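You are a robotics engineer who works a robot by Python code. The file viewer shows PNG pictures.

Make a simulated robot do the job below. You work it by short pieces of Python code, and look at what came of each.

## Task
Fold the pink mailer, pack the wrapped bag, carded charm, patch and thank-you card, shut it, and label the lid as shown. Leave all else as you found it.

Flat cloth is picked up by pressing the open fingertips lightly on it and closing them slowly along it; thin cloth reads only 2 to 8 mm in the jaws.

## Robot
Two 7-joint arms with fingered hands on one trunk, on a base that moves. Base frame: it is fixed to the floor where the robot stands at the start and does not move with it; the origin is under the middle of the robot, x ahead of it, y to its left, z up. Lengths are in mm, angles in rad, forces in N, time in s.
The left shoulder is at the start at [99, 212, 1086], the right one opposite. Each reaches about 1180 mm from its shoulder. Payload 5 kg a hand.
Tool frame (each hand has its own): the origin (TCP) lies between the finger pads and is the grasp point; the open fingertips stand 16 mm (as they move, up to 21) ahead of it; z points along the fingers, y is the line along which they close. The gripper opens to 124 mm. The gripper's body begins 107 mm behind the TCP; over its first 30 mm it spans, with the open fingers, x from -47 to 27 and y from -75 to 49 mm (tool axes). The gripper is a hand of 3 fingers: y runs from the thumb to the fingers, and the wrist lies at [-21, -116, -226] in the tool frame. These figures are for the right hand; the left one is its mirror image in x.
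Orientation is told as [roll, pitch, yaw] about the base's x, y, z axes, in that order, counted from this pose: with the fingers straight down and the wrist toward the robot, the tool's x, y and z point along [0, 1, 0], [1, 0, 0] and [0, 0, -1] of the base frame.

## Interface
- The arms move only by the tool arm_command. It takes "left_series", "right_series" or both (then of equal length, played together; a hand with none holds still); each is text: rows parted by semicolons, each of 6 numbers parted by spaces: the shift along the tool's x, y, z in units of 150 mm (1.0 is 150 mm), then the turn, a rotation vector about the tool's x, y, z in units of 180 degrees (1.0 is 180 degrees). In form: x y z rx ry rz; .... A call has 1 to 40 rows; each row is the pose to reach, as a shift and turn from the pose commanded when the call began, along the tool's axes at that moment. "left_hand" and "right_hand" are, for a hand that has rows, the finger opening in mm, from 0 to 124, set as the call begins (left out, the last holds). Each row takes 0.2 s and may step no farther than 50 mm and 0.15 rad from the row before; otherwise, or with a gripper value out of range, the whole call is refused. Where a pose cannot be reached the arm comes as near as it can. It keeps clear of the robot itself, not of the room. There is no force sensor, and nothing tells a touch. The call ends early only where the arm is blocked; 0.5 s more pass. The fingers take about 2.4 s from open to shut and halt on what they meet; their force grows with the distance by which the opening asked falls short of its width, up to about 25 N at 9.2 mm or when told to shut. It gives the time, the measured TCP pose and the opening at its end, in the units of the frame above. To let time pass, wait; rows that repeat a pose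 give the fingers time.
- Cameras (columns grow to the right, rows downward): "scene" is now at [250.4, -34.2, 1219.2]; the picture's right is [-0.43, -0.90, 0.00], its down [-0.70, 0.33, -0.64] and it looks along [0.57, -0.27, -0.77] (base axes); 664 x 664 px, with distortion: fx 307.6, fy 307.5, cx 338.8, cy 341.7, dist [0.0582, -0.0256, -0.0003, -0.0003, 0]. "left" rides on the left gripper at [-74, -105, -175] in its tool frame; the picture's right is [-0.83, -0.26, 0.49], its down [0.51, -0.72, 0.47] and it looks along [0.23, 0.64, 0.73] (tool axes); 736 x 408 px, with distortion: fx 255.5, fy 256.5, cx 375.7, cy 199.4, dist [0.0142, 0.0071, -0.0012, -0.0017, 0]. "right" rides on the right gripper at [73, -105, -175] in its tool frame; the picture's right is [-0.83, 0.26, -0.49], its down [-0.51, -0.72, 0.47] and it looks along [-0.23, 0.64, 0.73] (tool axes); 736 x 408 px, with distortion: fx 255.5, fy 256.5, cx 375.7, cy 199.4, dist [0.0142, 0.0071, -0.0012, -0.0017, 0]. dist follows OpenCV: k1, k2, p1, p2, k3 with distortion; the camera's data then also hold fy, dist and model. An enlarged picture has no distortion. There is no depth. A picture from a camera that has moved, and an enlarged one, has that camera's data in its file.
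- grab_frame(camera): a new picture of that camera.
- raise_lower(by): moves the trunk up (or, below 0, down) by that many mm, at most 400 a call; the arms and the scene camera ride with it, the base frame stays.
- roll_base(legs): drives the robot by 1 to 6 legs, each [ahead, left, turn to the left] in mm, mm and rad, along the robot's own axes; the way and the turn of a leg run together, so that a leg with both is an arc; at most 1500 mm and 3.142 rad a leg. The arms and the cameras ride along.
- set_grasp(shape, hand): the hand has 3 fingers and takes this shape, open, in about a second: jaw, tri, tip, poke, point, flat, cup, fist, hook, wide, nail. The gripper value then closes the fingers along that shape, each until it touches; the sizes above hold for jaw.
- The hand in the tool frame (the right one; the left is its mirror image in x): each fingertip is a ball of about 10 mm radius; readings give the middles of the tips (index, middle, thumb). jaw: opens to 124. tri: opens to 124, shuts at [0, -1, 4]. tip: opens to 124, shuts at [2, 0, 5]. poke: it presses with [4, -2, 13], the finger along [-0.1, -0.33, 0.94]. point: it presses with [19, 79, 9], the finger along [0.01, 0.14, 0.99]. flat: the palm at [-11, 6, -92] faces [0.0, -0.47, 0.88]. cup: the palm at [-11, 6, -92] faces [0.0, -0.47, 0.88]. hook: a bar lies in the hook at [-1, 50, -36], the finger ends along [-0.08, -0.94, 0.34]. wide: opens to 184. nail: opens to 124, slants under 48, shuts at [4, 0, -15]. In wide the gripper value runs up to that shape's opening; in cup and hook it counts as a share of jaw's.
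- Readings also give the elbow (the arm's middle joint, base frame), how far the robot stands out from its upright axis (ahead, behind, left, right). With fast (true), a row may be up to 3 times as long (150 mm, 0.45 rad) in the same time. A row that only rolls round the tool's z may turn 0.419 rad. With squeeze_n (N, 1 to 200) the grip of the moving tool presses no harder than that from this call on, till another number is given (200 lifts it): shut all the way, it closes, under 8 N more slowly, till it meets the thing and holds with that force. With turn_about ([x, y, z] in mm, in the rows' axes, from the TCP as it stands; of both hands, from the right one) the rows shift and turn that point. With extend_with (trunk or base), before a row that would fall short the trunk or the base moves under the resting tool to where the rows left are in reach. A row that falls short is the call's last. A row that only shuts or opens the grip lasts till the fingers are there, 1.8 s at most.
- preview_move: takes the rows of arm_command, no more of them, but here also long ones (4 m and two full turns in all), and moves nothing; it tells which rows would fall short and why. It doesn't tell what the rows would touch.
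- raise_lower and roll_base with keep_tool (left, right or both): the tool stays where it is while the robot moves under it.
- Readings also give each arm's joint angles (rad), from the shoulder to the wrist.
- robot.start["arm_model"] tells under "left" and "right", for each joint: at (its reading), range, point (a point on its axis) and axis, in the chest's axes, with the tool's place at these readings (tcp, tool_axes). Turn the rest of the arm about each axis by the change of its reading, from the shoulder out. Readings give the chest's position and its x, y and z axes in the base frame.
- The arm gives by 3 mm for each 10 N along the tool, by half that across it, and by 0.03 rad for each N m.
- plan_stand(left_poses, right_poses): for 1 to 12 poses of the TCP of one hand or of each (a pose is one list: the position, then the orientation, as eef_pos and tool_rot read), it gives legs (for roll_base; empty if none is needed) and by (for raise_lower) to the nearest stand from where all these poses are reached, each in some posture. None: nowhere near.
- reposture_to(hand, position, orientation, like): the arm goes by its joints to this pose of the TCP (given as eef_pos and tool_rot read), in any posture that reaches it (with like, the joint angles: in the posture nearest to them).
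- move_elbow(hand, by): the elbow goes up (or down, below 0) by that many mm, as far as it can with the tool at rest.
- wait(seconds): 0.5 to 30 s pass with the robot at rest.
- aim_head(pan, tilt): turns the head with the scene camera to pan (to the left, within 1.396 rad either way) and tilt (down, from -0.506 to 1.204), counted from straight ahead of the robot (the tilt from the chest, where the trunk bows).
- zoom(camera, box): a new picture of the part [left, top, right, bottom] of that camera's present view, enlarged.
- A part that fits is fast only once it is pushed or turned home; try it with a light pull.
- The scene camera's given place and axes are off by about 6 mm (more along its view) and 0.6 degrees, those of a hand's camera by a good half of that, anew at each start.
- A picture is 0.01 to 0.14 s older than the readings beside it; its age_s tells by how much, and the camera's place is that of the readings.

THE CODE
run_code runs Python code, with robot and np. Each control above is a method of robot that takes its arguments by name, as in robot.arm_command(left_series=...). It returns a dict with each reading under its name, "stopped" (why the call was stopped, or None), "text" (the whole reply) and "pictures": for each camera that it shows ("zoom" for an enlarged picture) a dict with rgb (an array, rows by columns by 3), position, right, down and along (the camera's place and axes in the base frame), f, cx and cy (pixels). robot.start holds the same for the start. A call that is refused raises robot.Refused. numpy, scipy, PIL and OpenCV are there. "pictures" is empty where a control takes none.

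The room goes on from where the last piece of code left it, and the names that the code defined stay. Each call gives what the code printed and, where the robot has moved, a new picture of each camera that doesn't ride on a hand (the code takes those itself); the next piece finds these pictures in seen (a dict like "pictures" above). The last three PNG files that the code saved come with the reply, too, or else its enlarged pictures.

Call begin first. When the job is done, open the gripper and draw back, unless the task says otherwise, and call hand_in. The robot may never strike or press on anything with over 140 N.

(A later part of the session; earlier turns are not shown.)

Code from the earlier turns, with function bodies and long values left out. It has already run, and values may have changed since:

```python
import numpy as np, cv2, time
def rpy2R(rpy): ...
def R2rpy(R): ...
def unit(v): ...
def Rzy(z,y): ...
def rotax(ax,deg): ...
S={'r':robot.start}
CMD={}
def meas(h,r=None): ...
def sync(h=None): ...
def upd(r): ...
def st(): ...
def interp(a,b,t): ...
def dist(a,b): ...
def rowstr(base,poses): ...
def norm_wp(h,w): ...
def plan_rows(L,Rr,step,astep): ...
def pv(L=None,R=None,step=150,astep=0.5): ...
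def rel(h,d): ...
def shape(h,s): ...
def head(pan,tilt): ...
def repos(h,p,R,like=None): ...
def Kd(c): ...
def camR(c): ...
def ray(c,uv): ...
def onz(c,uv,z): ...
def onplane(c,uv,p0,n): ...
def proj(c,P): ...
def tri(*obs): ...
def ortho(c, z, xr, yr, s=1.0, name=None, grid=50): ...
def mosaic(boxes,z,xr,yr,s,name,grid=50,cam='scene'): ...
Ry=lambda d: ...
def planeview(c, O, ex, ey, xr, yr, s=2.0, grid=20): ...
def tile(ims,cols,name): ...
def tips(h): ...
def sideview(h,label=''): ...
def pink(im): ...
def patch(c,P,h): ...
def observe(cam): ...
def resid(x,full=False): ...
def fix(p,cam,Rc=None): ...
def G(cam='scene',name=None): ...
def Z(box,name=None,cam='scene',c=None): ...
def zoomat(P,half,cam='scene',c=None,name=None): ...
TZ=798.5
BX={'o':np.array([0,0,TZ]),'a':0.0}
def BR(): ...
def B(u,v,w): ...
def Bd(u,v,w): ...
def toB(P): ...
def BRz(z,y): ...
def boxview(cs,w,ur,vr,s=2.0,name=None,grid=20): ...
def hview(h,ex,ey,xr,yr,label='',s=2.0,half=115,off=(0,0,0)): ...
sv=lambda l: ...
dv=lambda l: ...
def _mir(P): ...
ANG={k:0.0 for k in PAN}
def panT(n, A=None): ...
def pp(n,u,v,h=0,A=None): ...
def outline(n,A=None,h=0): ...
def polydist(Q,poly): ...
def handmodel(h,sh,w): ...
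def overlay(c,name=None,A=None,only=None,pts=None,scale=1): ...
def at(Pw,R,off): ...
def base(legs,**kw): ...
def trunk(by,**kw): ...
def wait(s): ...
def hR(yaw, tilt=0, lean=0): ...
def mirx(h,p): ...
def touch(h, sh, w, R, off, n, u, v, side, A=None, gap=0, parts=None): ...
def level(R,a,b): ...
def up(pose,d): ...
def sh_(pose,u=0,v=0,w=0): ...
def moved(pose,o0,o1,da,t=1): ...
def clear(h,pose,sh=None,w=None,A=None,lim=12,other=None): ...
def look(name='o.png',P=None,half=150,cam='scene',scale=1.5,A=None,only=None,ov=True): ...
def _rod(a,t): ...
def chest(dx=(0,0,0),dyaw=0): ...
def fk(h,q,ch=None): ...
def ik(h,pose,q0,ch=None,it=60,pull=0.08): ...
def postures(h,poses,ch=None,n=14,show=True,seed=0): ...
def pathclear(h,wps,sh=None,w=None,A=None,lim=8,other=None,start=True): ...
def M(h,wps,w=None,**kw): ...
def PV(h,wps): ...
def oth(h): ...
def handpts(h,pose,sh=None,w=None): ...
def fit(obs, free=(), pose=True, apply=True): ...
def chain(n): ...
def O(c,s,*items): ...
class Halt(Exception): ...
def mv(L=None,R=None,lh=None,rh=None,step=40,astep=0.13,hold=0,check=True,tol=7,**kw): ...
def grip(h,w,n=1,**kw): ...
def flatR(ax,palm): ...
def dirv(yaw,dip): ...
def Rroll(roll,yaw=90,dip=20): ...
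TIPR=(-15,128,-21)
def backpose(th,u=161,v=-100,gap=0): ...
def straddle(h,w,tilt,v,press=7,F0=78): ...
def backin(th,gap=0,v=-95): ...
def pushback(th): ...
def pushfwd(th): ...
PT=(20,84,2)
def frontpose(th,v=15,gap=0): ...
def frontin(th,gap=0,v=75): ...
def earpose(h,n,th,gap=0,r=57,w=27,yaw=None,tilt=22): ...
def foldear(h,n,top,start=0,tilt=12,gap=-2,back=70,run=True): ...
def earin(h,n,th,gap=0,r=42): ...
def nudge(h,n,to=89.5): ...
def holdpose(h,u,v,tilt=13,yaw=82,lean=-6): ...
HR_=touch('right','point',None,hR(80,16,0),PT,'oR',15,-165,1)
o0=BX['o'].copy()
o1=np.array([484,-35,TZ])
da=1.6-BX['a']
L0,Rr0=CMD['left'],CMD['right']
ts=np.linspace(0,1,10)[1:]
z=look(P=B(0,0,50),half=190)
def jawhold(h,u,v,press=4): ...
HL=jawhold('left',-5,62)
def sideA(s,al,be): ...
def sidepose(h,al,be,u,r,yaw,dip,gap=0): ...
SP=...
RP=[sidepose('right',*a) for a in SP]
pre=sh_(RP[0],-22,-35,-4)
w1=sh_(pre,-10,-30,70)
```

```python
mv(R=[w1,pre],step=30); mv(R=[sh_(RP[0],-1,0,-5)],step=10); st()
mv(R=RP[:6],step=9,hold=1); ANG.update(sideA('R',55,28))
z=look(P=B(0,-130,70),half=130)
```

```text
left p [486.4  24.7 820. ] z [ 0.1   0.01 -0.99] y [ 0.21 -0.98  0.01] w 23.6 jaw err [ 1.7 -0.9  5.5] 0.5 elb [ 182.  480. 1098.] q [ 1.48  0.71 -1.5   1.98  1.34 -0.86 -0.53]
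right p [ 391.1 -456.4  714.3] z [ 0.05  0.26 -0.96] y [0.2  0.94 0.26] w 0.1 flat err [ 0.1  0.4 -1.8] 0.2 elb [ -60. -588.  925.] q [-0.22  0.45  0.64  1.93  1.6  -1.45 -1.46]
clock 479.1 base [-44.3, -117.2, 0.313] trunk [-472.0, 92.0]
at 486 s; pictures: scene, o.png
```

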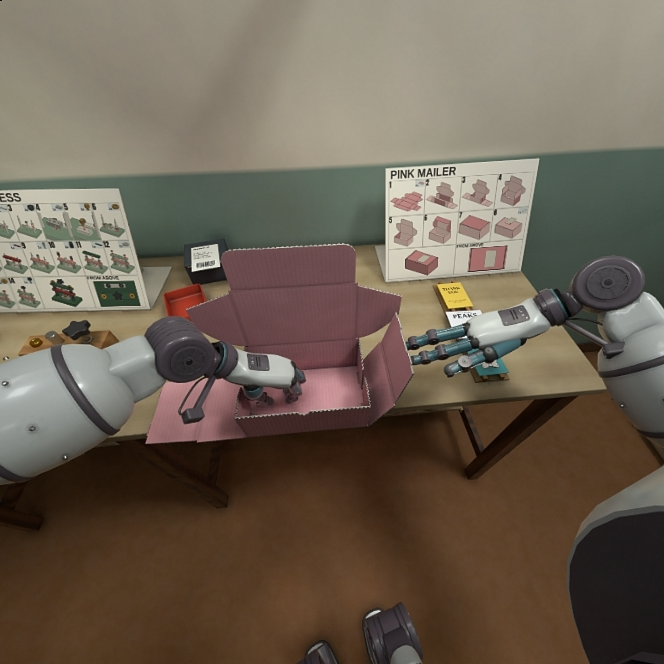

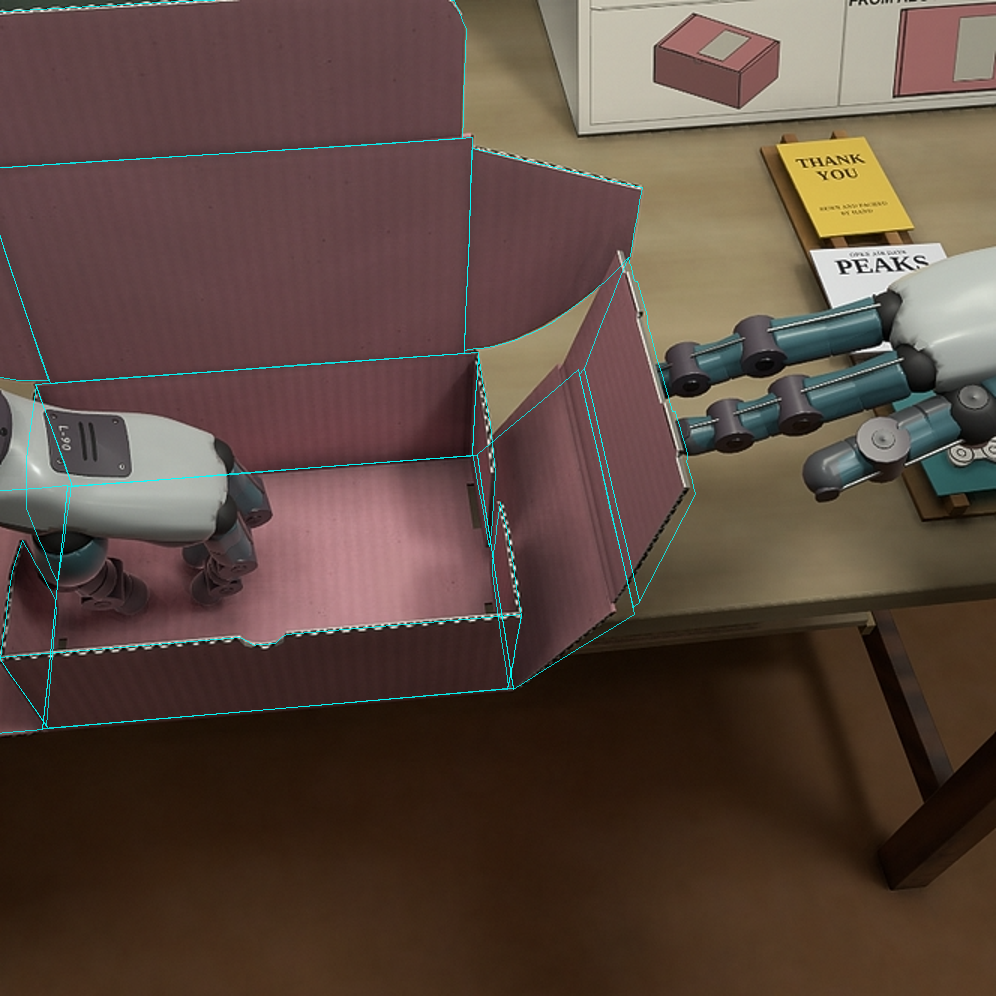

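```python
RP=[sidepose('right',*a) for a in SP]
mv(R=RP[6:9],step=9,hold=1); ANG.update(sideA('R',90,50))
z1=look('o1.png',P=B(0,-110,70),half=110)
mv(R=RP[9:11],step=9,hold=1); ANG.update(sideA('R',90,90)); print(S['r']['right_fingertips'])
z=look(P=B(0,-110,70),half=110)
```

```text
[[16.3, 113.3, -23.6], [-14.9, 130.2, -21.7], [50.9, 68.8, -57.1]]
at 491 s; pictures: scene, o1.png, o.png
```

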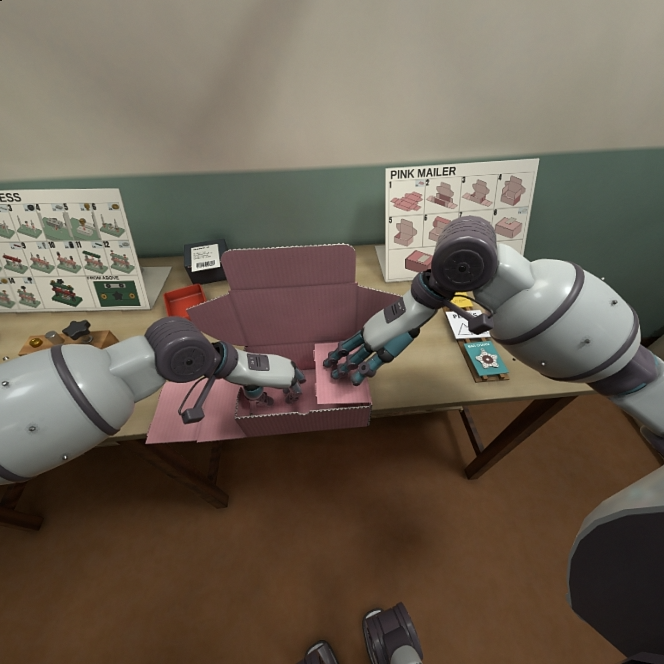

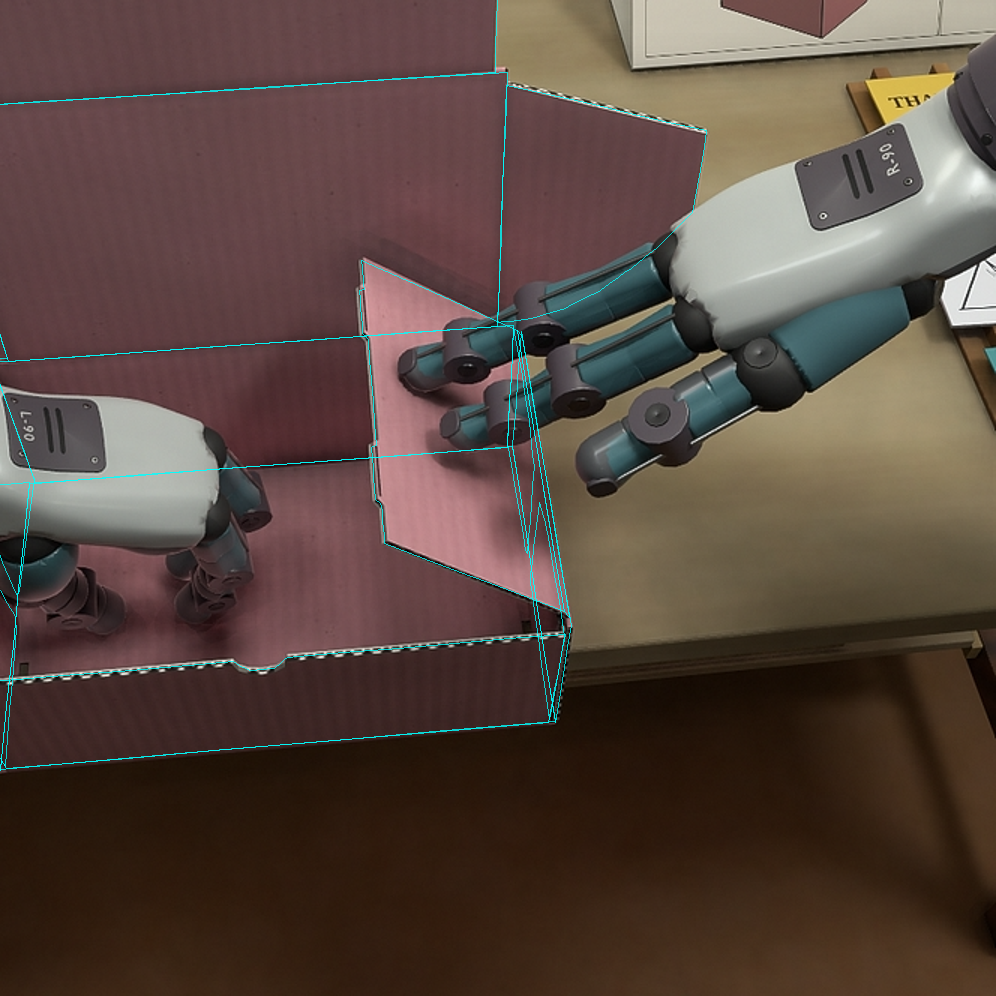

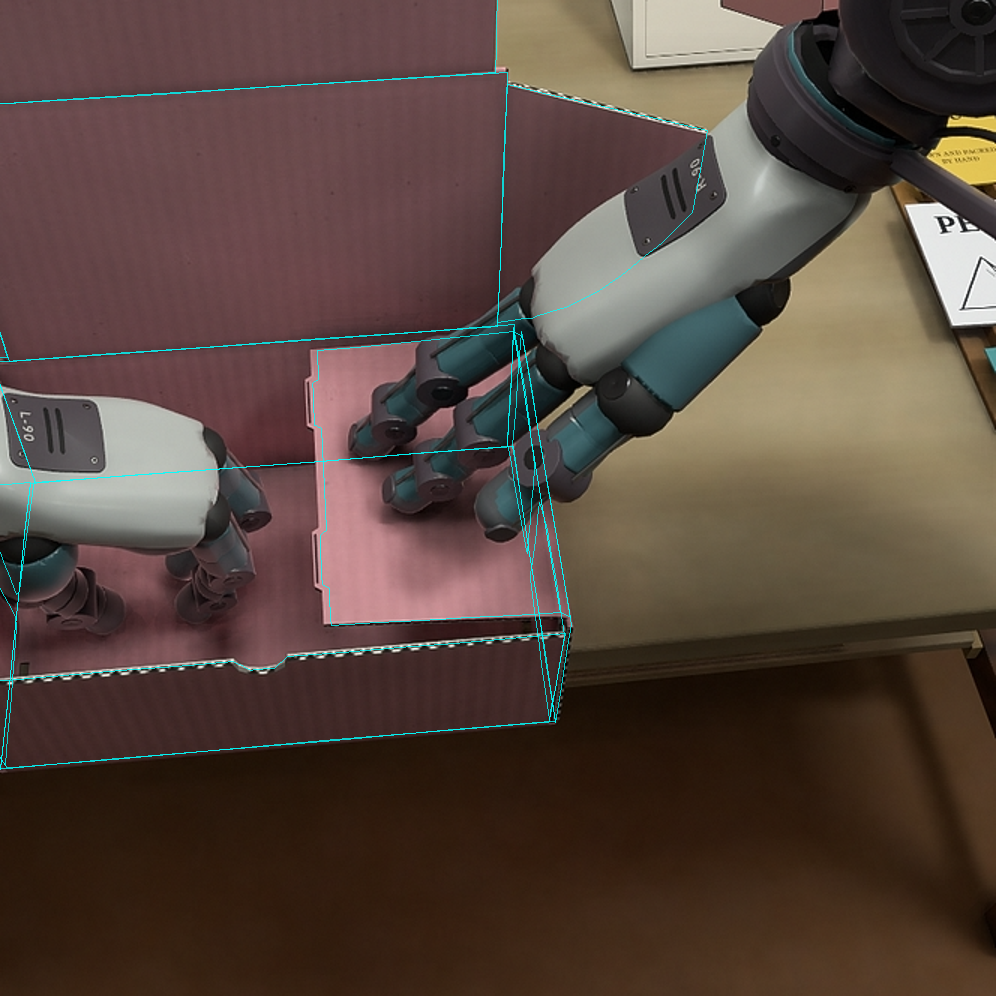

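```python
RP=[sidepose('right',*a) for a in SP]
mv(R=RP[11:],step=6,astep=0.08,hold=1); ANG.update(sideA('R',90,138)); print(S['r']['right_fingertips'],toB(tips('right')))
z=look(P=B(0,-110,70),half=110); c=G('left','l.png')
```

```text
[[16.6, 114.4, -23.8], [-14.7, 131.5, -25.4], [50.9, 68.8, -57.1]] [[-20.361 -66.782  62.823]
 [ 11.802 -54.763  53.035]
 [-55.442 -78.009 117.668]]
at 493 s; pictures: scene, o.png, l.png
```

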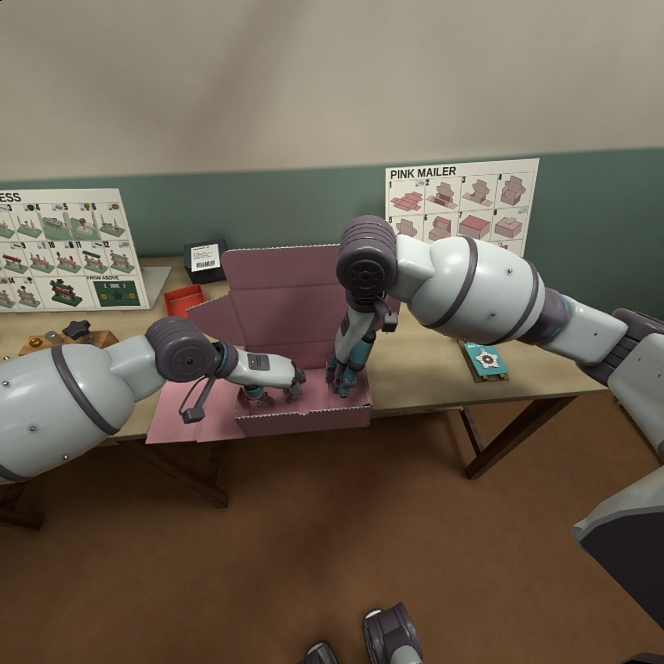

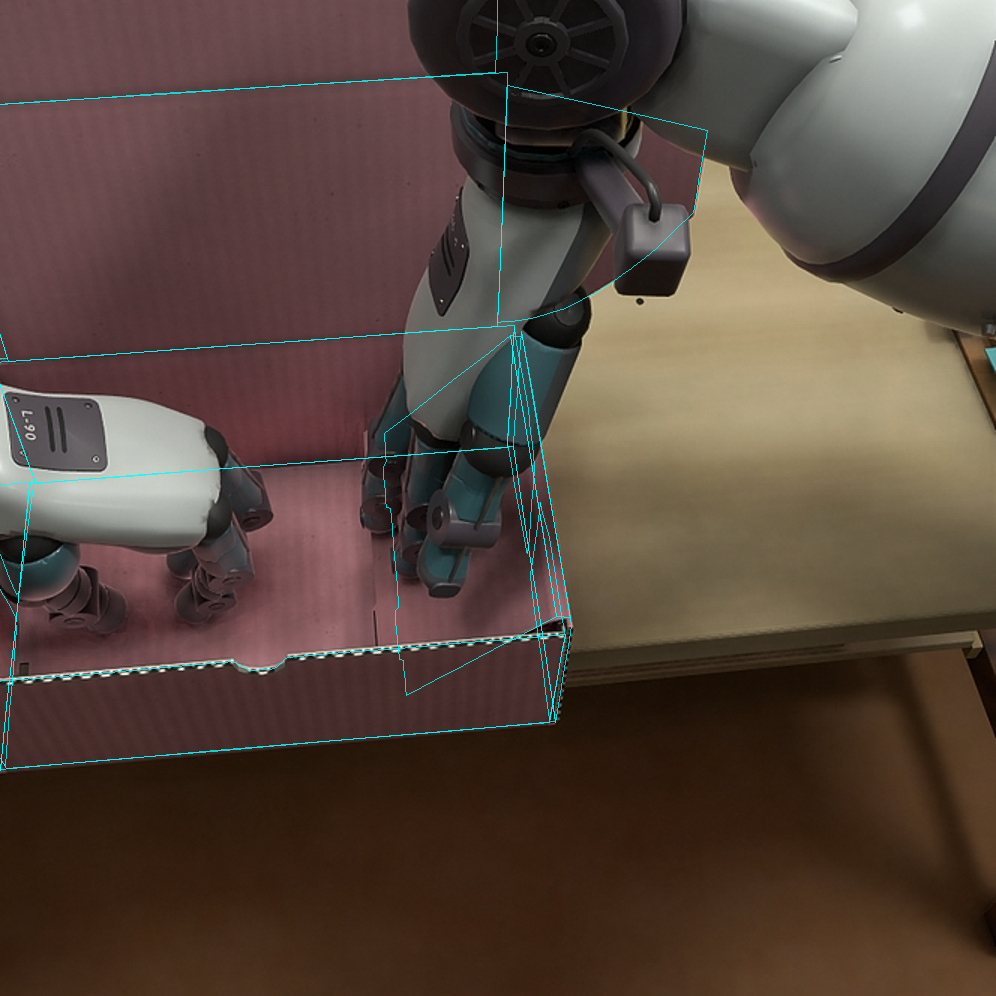

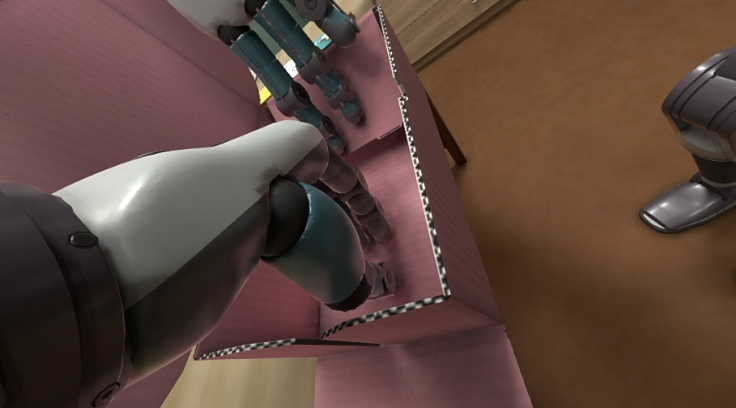

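```python
SP2=[(90,148,14,76,88,80),(90,158,14,75,90,86),(90,167,14,74,90,92),(90,174,14,74,90,96),(90,180,14,74,90,99)]
def sidepose(h,al,be,u,r,yaw,dip,gap=0):
    s='R' if h=='right' else 'L'; sg=1 if h=='right' else -1
    d=dirv(yaw*sg,dip); R=flatR(d,dirv(yaw*sg,dip+90))
    return touch(h,'flat',None,R,mirx(h,TIPR),'i'+s,u,-sg*(232.3+r),-1,sideA(s,al,be),gap=gap)
RP2=[sidepose('right',*a) for a in SP2]
for a,P in zip(SP2,RP2): print(a[:2],toB(P[0]+P[1]@np.array(TIPR)).round(),clear('right',P,A=sideA('R',*a[:2]),other=oth('left'),lim=15))
print(PV('right',RP2)); st()
mv(R=RP2[:3],step=6,astep=0.08,hold=1); ANG.update(sideA('R',90,165)); print(S['r']['right_fingertips'],toB(tips('right')))
z=look(P=B(0,-110,70),half=110); c=G('left'); zl=zoomat(B(-20,-110,20),110,cam='left',c=c); overlay(zl,'l.png',only=['iR','floor'],scale=1.4)
```

```text
(90, 148) [ 14. -74.  41.] {'iR': (0.0, 'index')}
(90, 158) [ 14. -83.  35.] {'iR': (0.0, 'index')}
(90, 167) [ 14. -94.  30.] {'iR': (-0.0, 'index')}
(90, 174) [  14. -102.   27.] {'floor': (12.6, 'middle'), 'eFR': (10.2, 'index'), 'oR': (12.6, 'index'), 'sR': (12.9, 'thumb'), 'iR': (0.0, 'index')}
(90, 180) [  14. -109.   25.] {'floor': (10.3, 'middle'), 'eFR': (3.8, 'index'), 'eBR': (8.7, 'middle'), 'oR': (6.3, 'index'), 'sR': (9.6, 'thumb'), 'iR': (-0.0, 'index'), 'table': (13.1, 'middle')}
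every row is in reach
left p [486.7  24.  820.2] z [ 0.1   0.01 -0.99] y [ 0.21 -0.98  0.01] w 21.4 jaw err [ 2.  -1.6  5.7] 0.5 elb [ 183.  479. 1097.] q [ 1.48  0.71 -1.5   1.98  1.34 -0.86 -0.52]
right p [ 480.  -206.9  916.6] z [-0.04 -0.64 -0.77] y [ 0.05  0.76 -0.64] w 0.1 flat err [ 0.1  0.7 -1.5] 0.5 elb [ 395. -558. 1030.] q [ 1.05  0.86 -0.77  2.24  1.12 -1.97 -0.12]
clock 493.3 base [-44.3, -117.2, 0.313] trunk [-472.0, 92.0]
[[15.7, 119.7, -30.9], [-15.6, 132.6, -26.7], [50.9, 68.8, -57.1]] [[-18.479 -85.818  41.185]
 [ 12.823 -82.388  28.064]
 [-53.742 -90.675  98.187]]
at 495 s; pictures: scene, o.png, l.png
```

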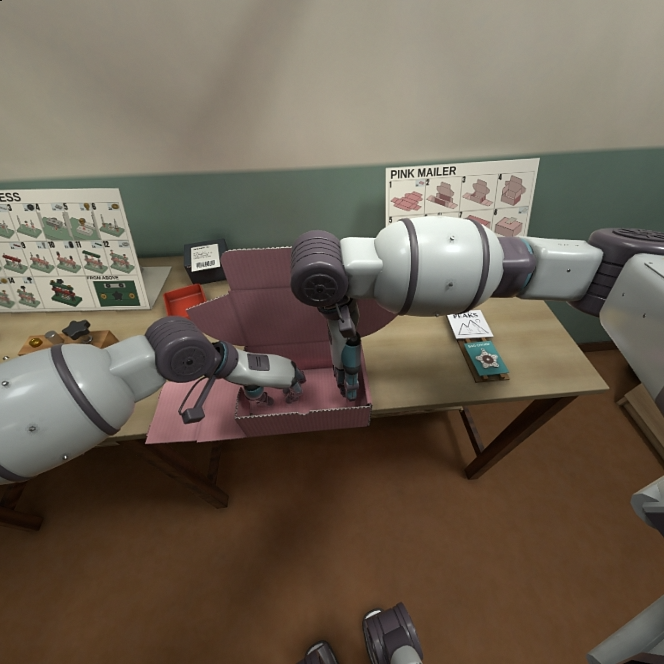

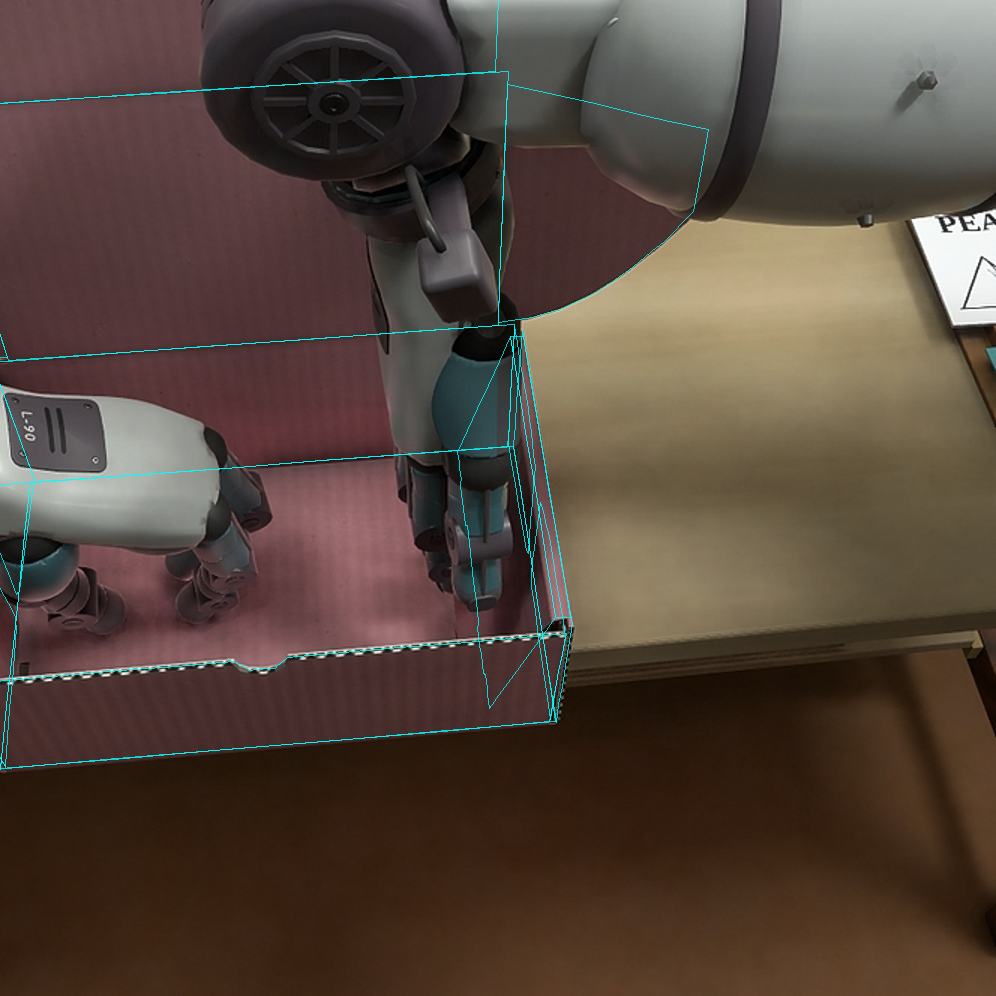

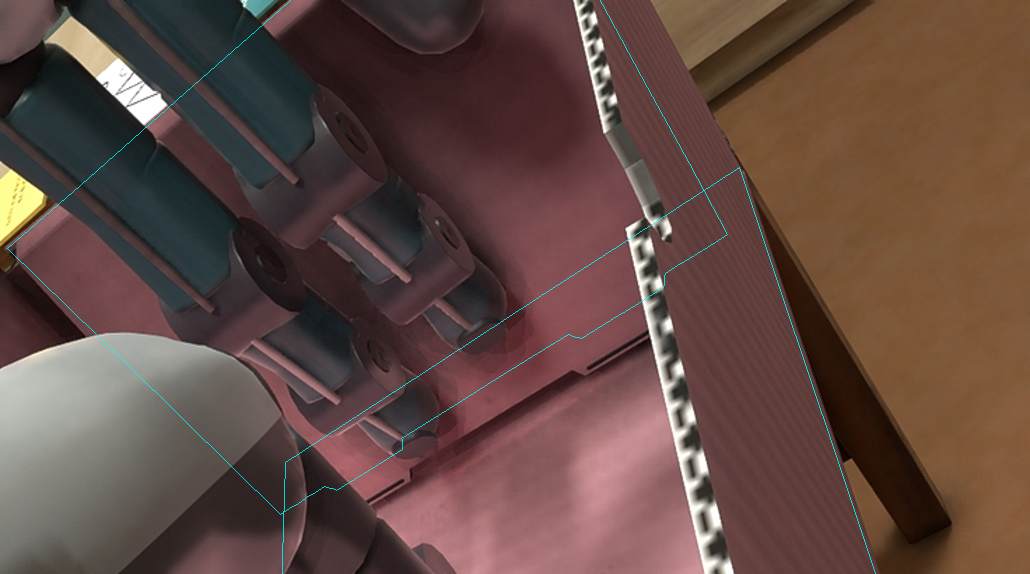

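```python
RP3=[sidepose('right',*a) for a in [(90,166,14,72,90,93),(90,173,14,72,90,96),(90,180,14,72,90,98)]]
print(PV('right',RP3))
for P in RP3:
    mv(R=[P],step=4,astep=0.05,hold=1); print(S['r']['right_fingertips'][:2],toB(tips('right'))[:2].round(1).tolist(),(meas('right')[0]-CMD['right'][0]).round(1))
ANG.update(sideA('R',90,180))
z=look(P=B(0,-110,70),half=110); c=G('left'); zl=zoomat(B(-20,-110,20),110,cam='left',c=c); overlay(zl,'l.png',only=['iR','floor'],scale=1.4)
```

```text
every row is in reach
[[15.8, 118.7, -30.7], [-14.8, 132.5, -25.5]] [[-17.5, -91.9, 43.7], [13.0, -89.2, 29.2]] [-0.1  1.8 -1.2]
[[16.7, 119.1, -30.9], [-14.8, 133.7, -26.0]] [[-18.0, -93.4, 42.4], [13.4, -90.4, 27.2]] [ 0.5  5.4 -1.1]
[[16.7, 119.1, -30.9], [-15.0, 132.0, -24.6]] [[-17.2, -98.6, 41.4], [14.6, -98.1, 27.2]] [ 0.6  6.6 -0.7]
at 498 s; pictures: scene, o.png, l.png
```

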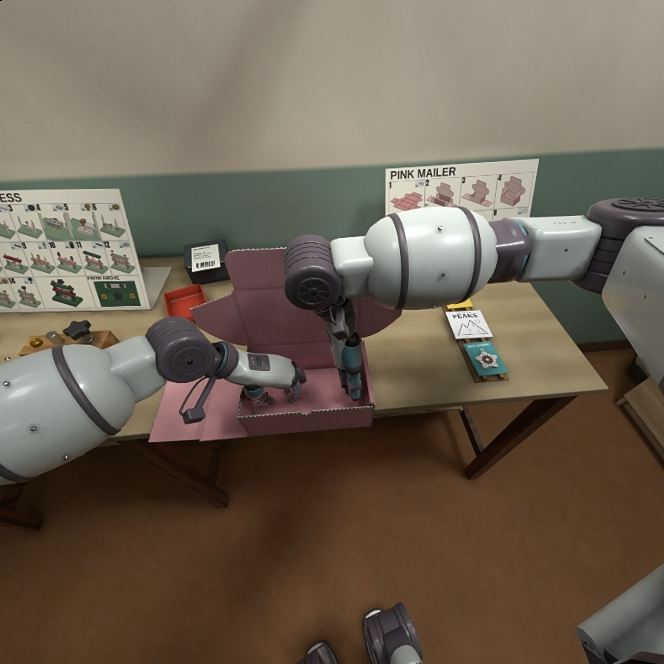

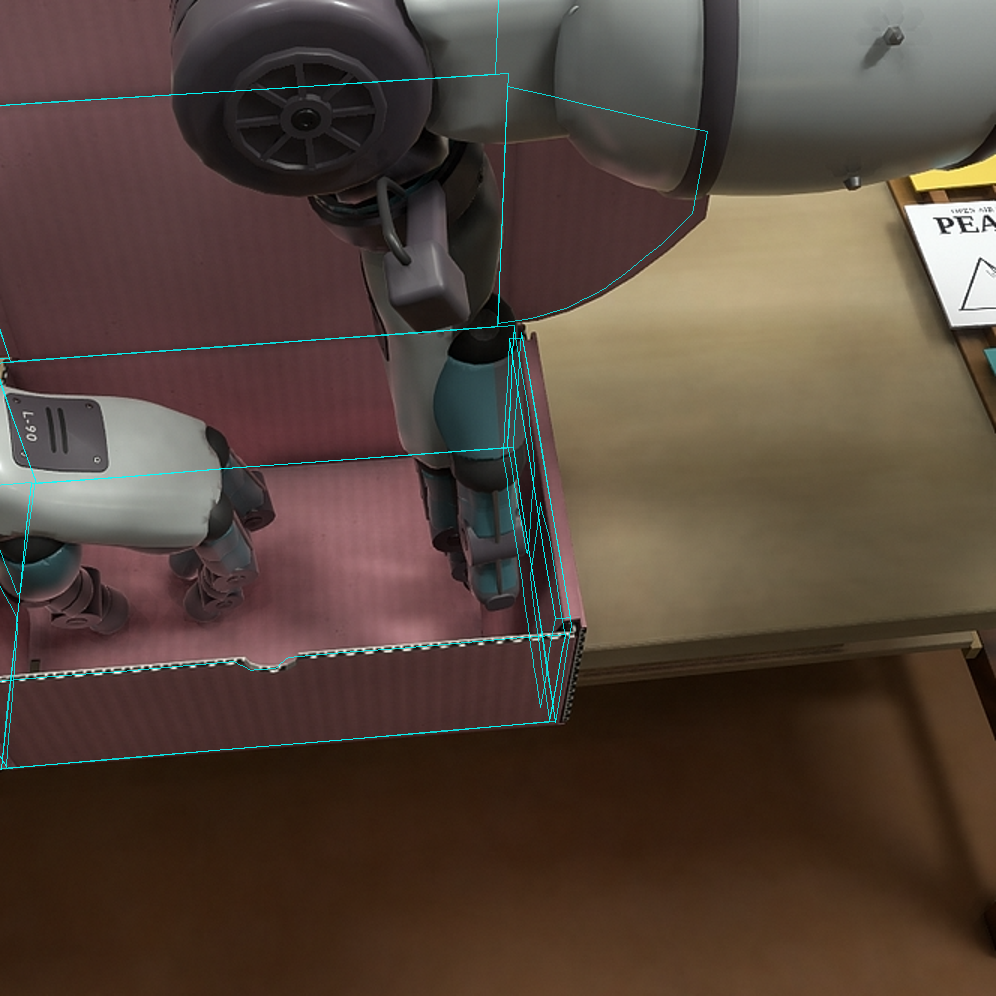

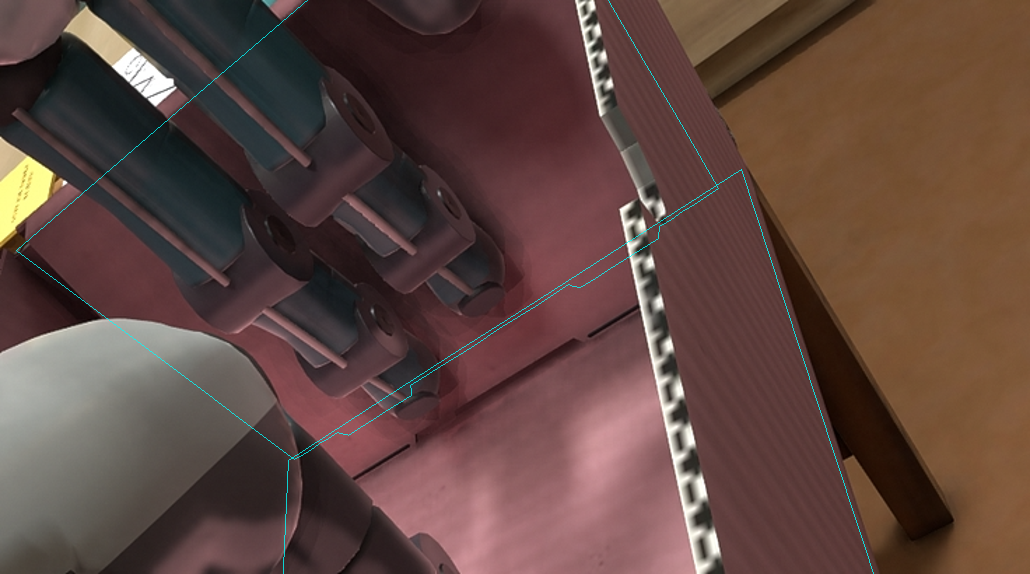

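```python
BX['o']=BX['o']+Bd(0,-5,0)
mv(L=[up(CMD['left'],-6)],step=3,hold=1); print((meas('left')[0]-CMD['left'][0]).round(1))
for k in range(3):
    mv(R=[sh_(CMD['right'],0,-5,2.0)],step=3,hold=1,tol=30); print(S['r']['right_fingertips'][:2],toB(tips('right'))[:2].round(1).tolist(),(meas('right')[0]-CMD['right'][0]).round(1),np.degrees(dist(meas('right'),CMD['right'])[1]).round(1))
z=look(P=B(0,-110,70),half=110); c=G('left'); zl=zoomat(B(-20,-110,20),110,cam='left',c=c); overlay(zl,'l.png',only=['iR','floor'],scale=1.4)
```

```text
!! off left [ 1.  -2.  11.4] 0.7
[ 1.  -2.  11.4]
[[16.0, 120.4, -33.2], [-15.7, 132.1, -24.7]] [[-18.2, -97.0, 43.4], [13.5, -98.9, 29.1]] [-0.9  5.8 -0.5] 2.0
[[15.9, 119.4, -30.7], [-15.7, 132.1, -24.7]] [[-17.0, -103.6, 44.1], [14.6, -102.8, 30.1]] [ 0.3  6.9 -1.5] 2.0
[[15.6, 117.8, -30.5], [-14.7, 130.5, -23.2]] [[-17.5, -109.5, 47.7], [12.8, -109.9, 33.1]] [-0.1  7.1 -1.1] 1.9
at 503 s; pictures: scene, o.png, l.png
```

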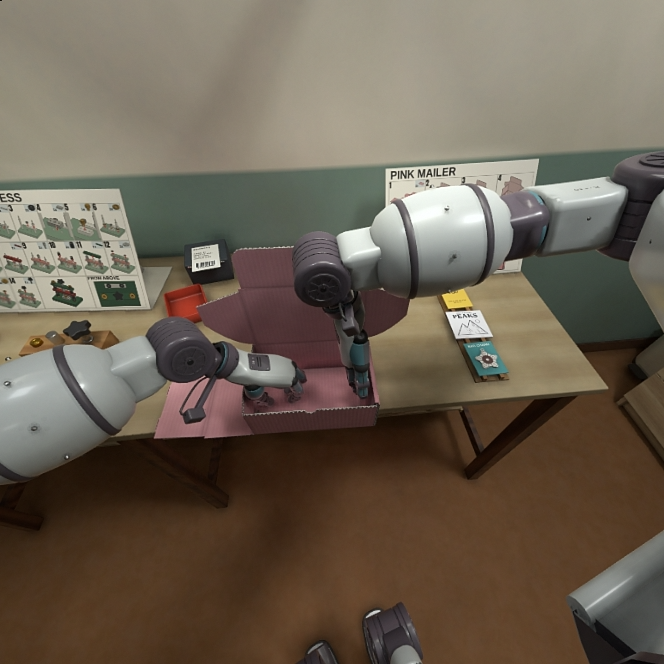

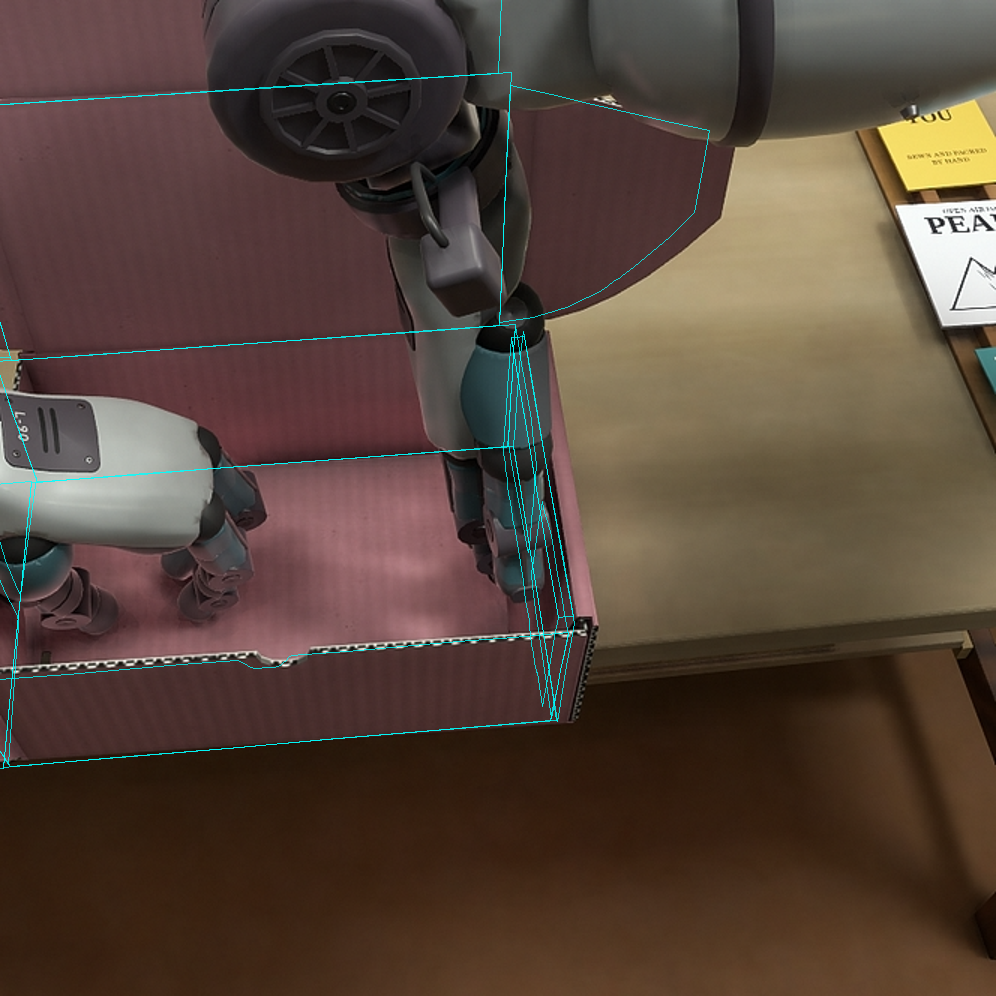

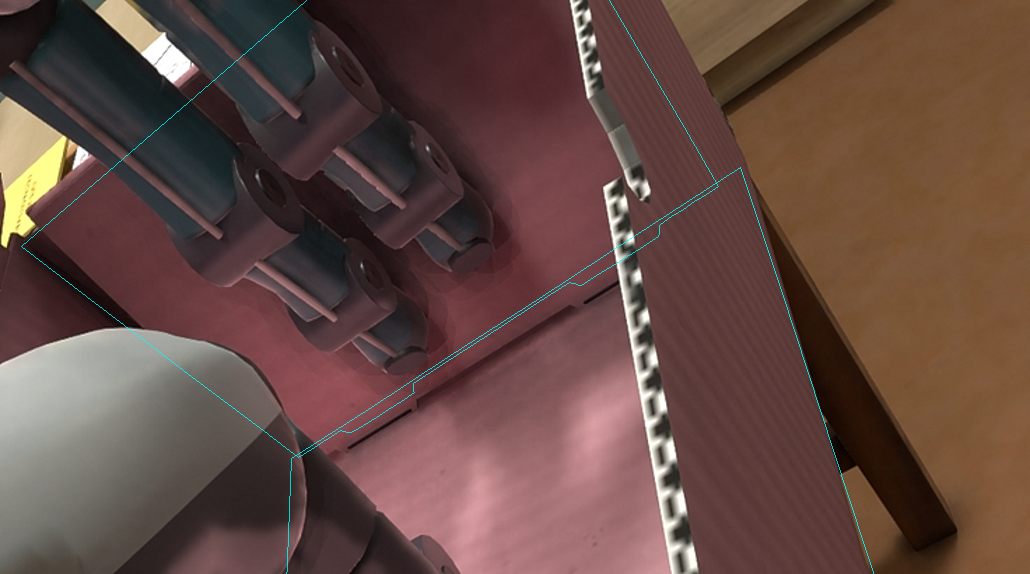

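```python
BX['o']=BX['o']+Bd(0,-10,0)
mv(L=[up(CMD['left'],6)],step=3)
back=[sidepose('right',*a) for a in [(90,160,14,72,90,90),(90,145,14,72,88,80),(90,128,12,72,86,70),(90,110,12,70,86,60),(90,90,12,68,86,50)]]
mv(R=[sh_(CMD['right'],0,8,0)]+back[:2],step=5,astep=0.08,hold=1,tol=30)
z1=look('o1.png',P=B(0,-110,70),half=110,A=sideA('R',90,145))
print(clear('right',back[-1],other=oth('left')))
mv(R=back[2:],step=6,astep=0.08,hold=1)
z=look(P=B(0,-110,70),half=130,A=sideA('R',90,90))
```

```text
{}
at 509 s; pictures: scene, o1.png, o.png
```

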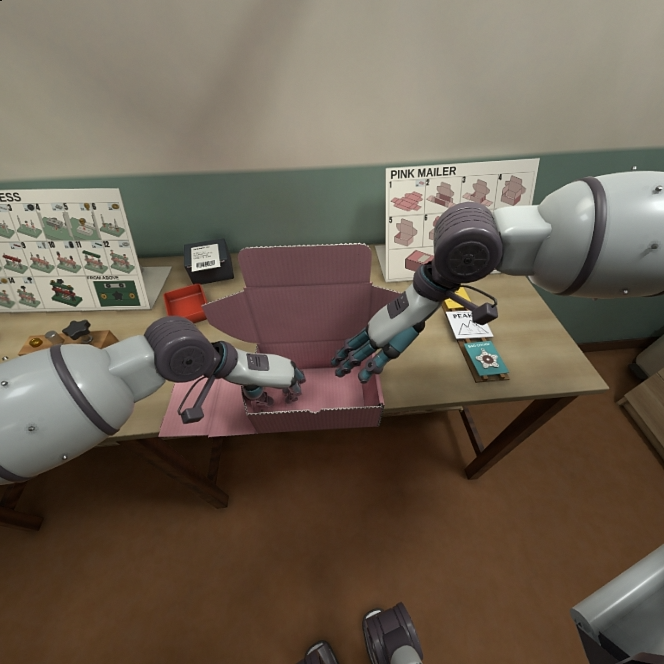

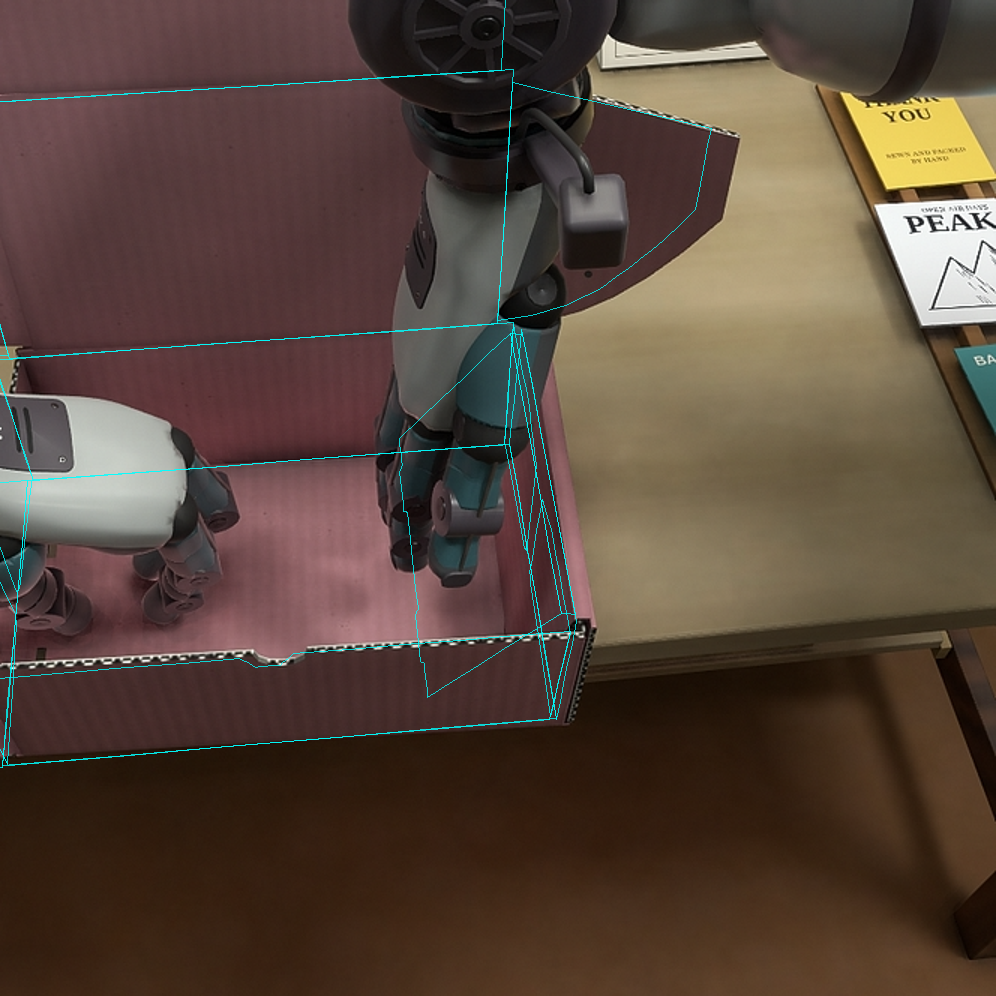

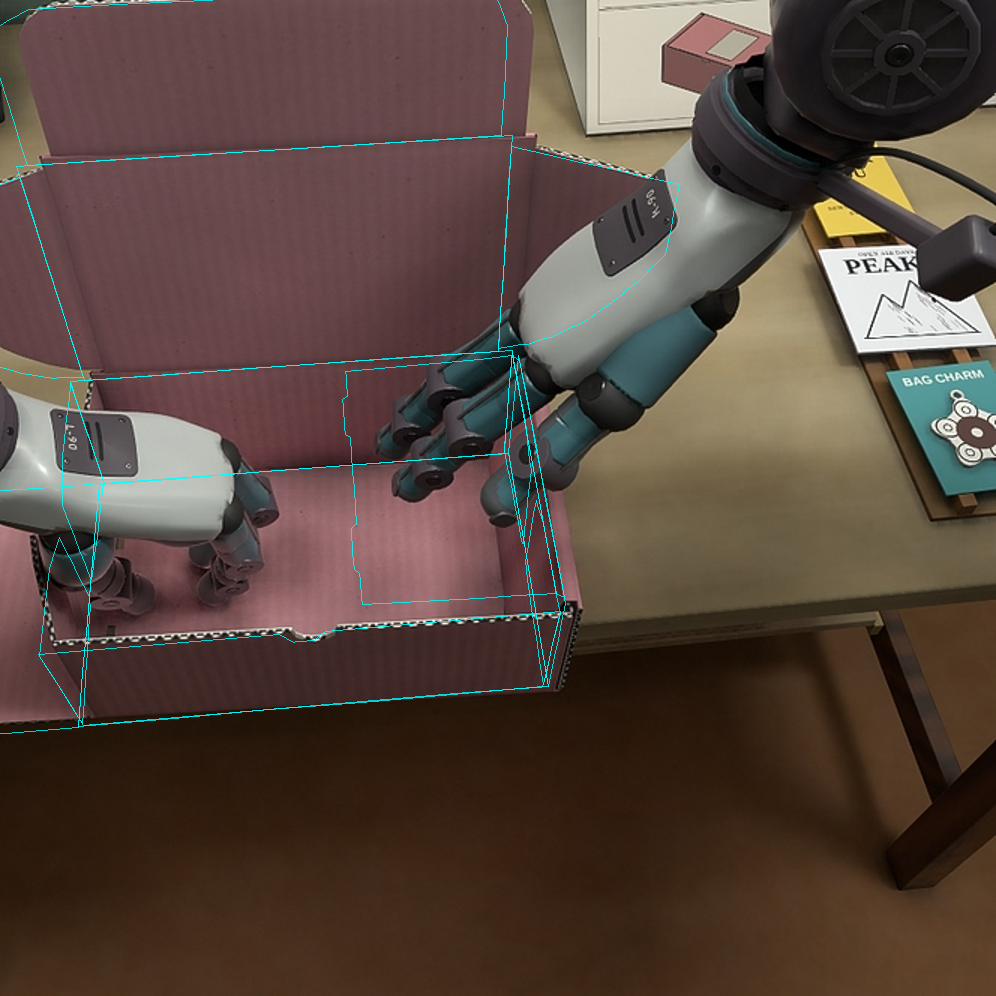

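```python
mv(L=[up(CMD['left'],15)],step=6); mv(L=[sh_(CMD['left'],0,-22,0),sh_(CMD['left'],0,-22,120)],step=20)
mv(R=[sh_(CMD['right'],-10,-60,70)],L=[sh_(CMD['left'],-10,120,30)])
BX['o']=BX['o']+Bd(0,-9,0); ANG.update(sideA('R',90,166))
z=look(P=B(0,20,70),half=160)
```

```text
at 514 s; pictures: scene, o.png
```

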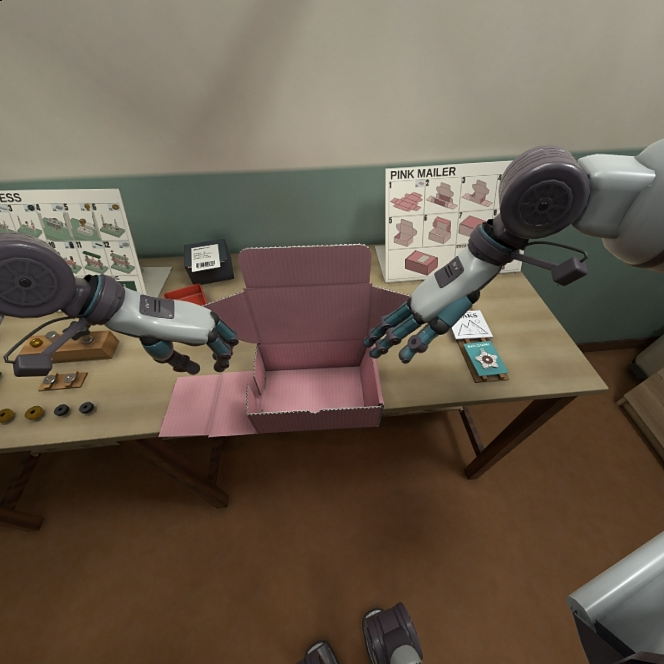

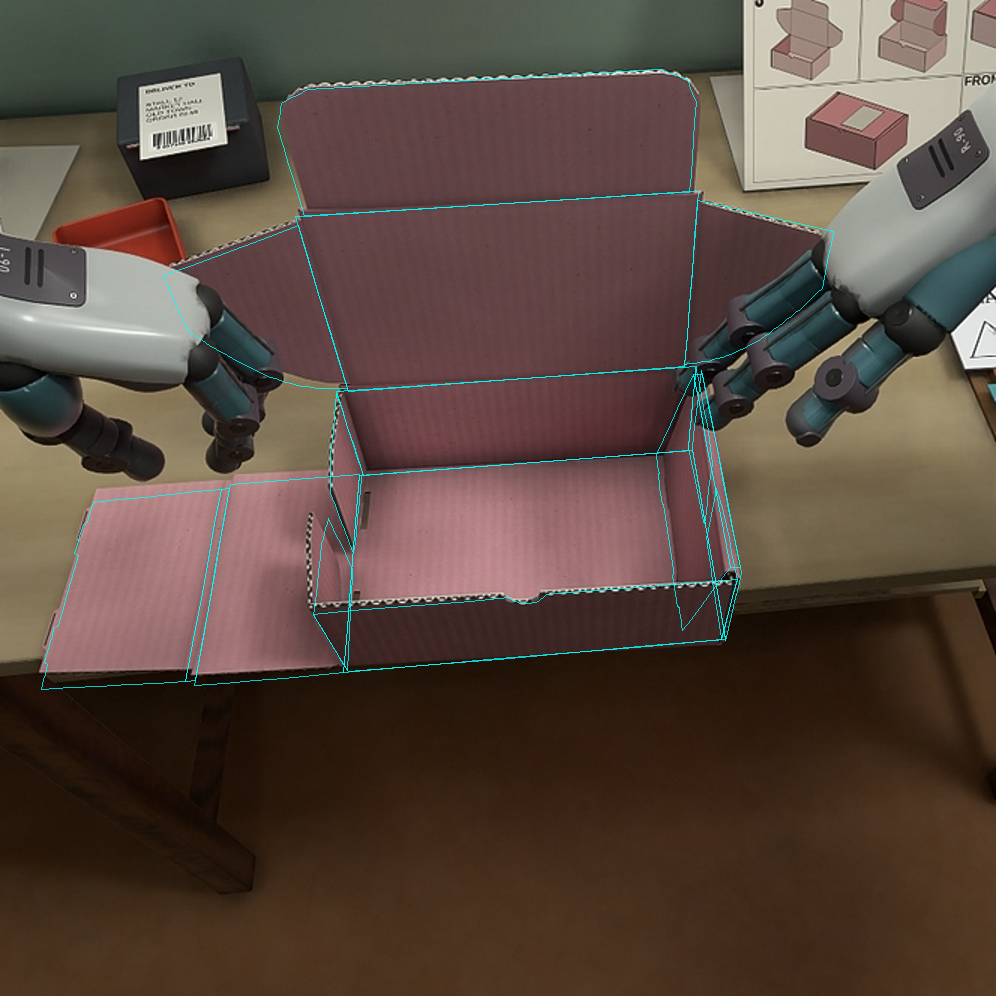

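```python
fit(O(z,1.5,('iL',-72,326.7,41,672),('iL',72,326.7,95,489),('oL',78.5,226,233,472),('oL',-78.5,226,193,674),('floor',41,121.8,365,510),('F',-165,0,523,602),('F',-175,125.5,314,606),('eFL',-156.6,198.3,311,514),('lid',325.5,117.5,298,210),('lid',325.5,-117.5,702,191)),['F','B','eFL'])
mv(R=[(B(-5,-150,190),hR(90,0,-4))])
shape('right','jaw'); grip('right',56)
PQ=(B(2,-117,31),hR(90,0,-4))
print(clear('right',PQ,lim=25),pathclear('right',[up(PQ,110),PQ]))
mv(R=[up(PQ,110),PQ],step=20,hold=1)
z1=look('o1.png',P=B(0,-110,60),half=90)
for w in (36,24):
    grip('right',w); print(S['r']['right_width'],S['r']['right_fingertips'],(meas('right')[0]-CMD['right'][0]).round(1))
z=look(P=B(0,-110,60),half=90)
```

```text
o [493.7 -59.7 798.5] a -1.20 {'F': np.float64(86.7), 'B': np.float64(86.7), 'eFL': np.float64(81.0)} res [0.7 1.5 1.7 0.9 1.2 1.1 2.5 0.3 0.6 0.7]
{'floor': (11.7, 'index'), 'eFR': (18.6, 'thumb'), 'eBR': (17.6, 'thumb'), 'oR': (11.8, 'thumb'), 'sR': (11.8, 'thumb'), 'iR': (10.7, 'index'), 'table': (14.5, 'index')} {}
34.9 [[7.8, 27.7, 5.6], [-14.8, 28.3, 5.3], [0.4, -29.4, 4.5]] [ 0.1  3.8 -2.4]
26.0 [[8.0, 19.9, 3.7], [-14.8, 21.0, 3.6], [0.4, -18.8, 2.6]] [ 0.1  3.6 -2.7]
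at 524 s; pictures: scene, o1.png, o.png
```

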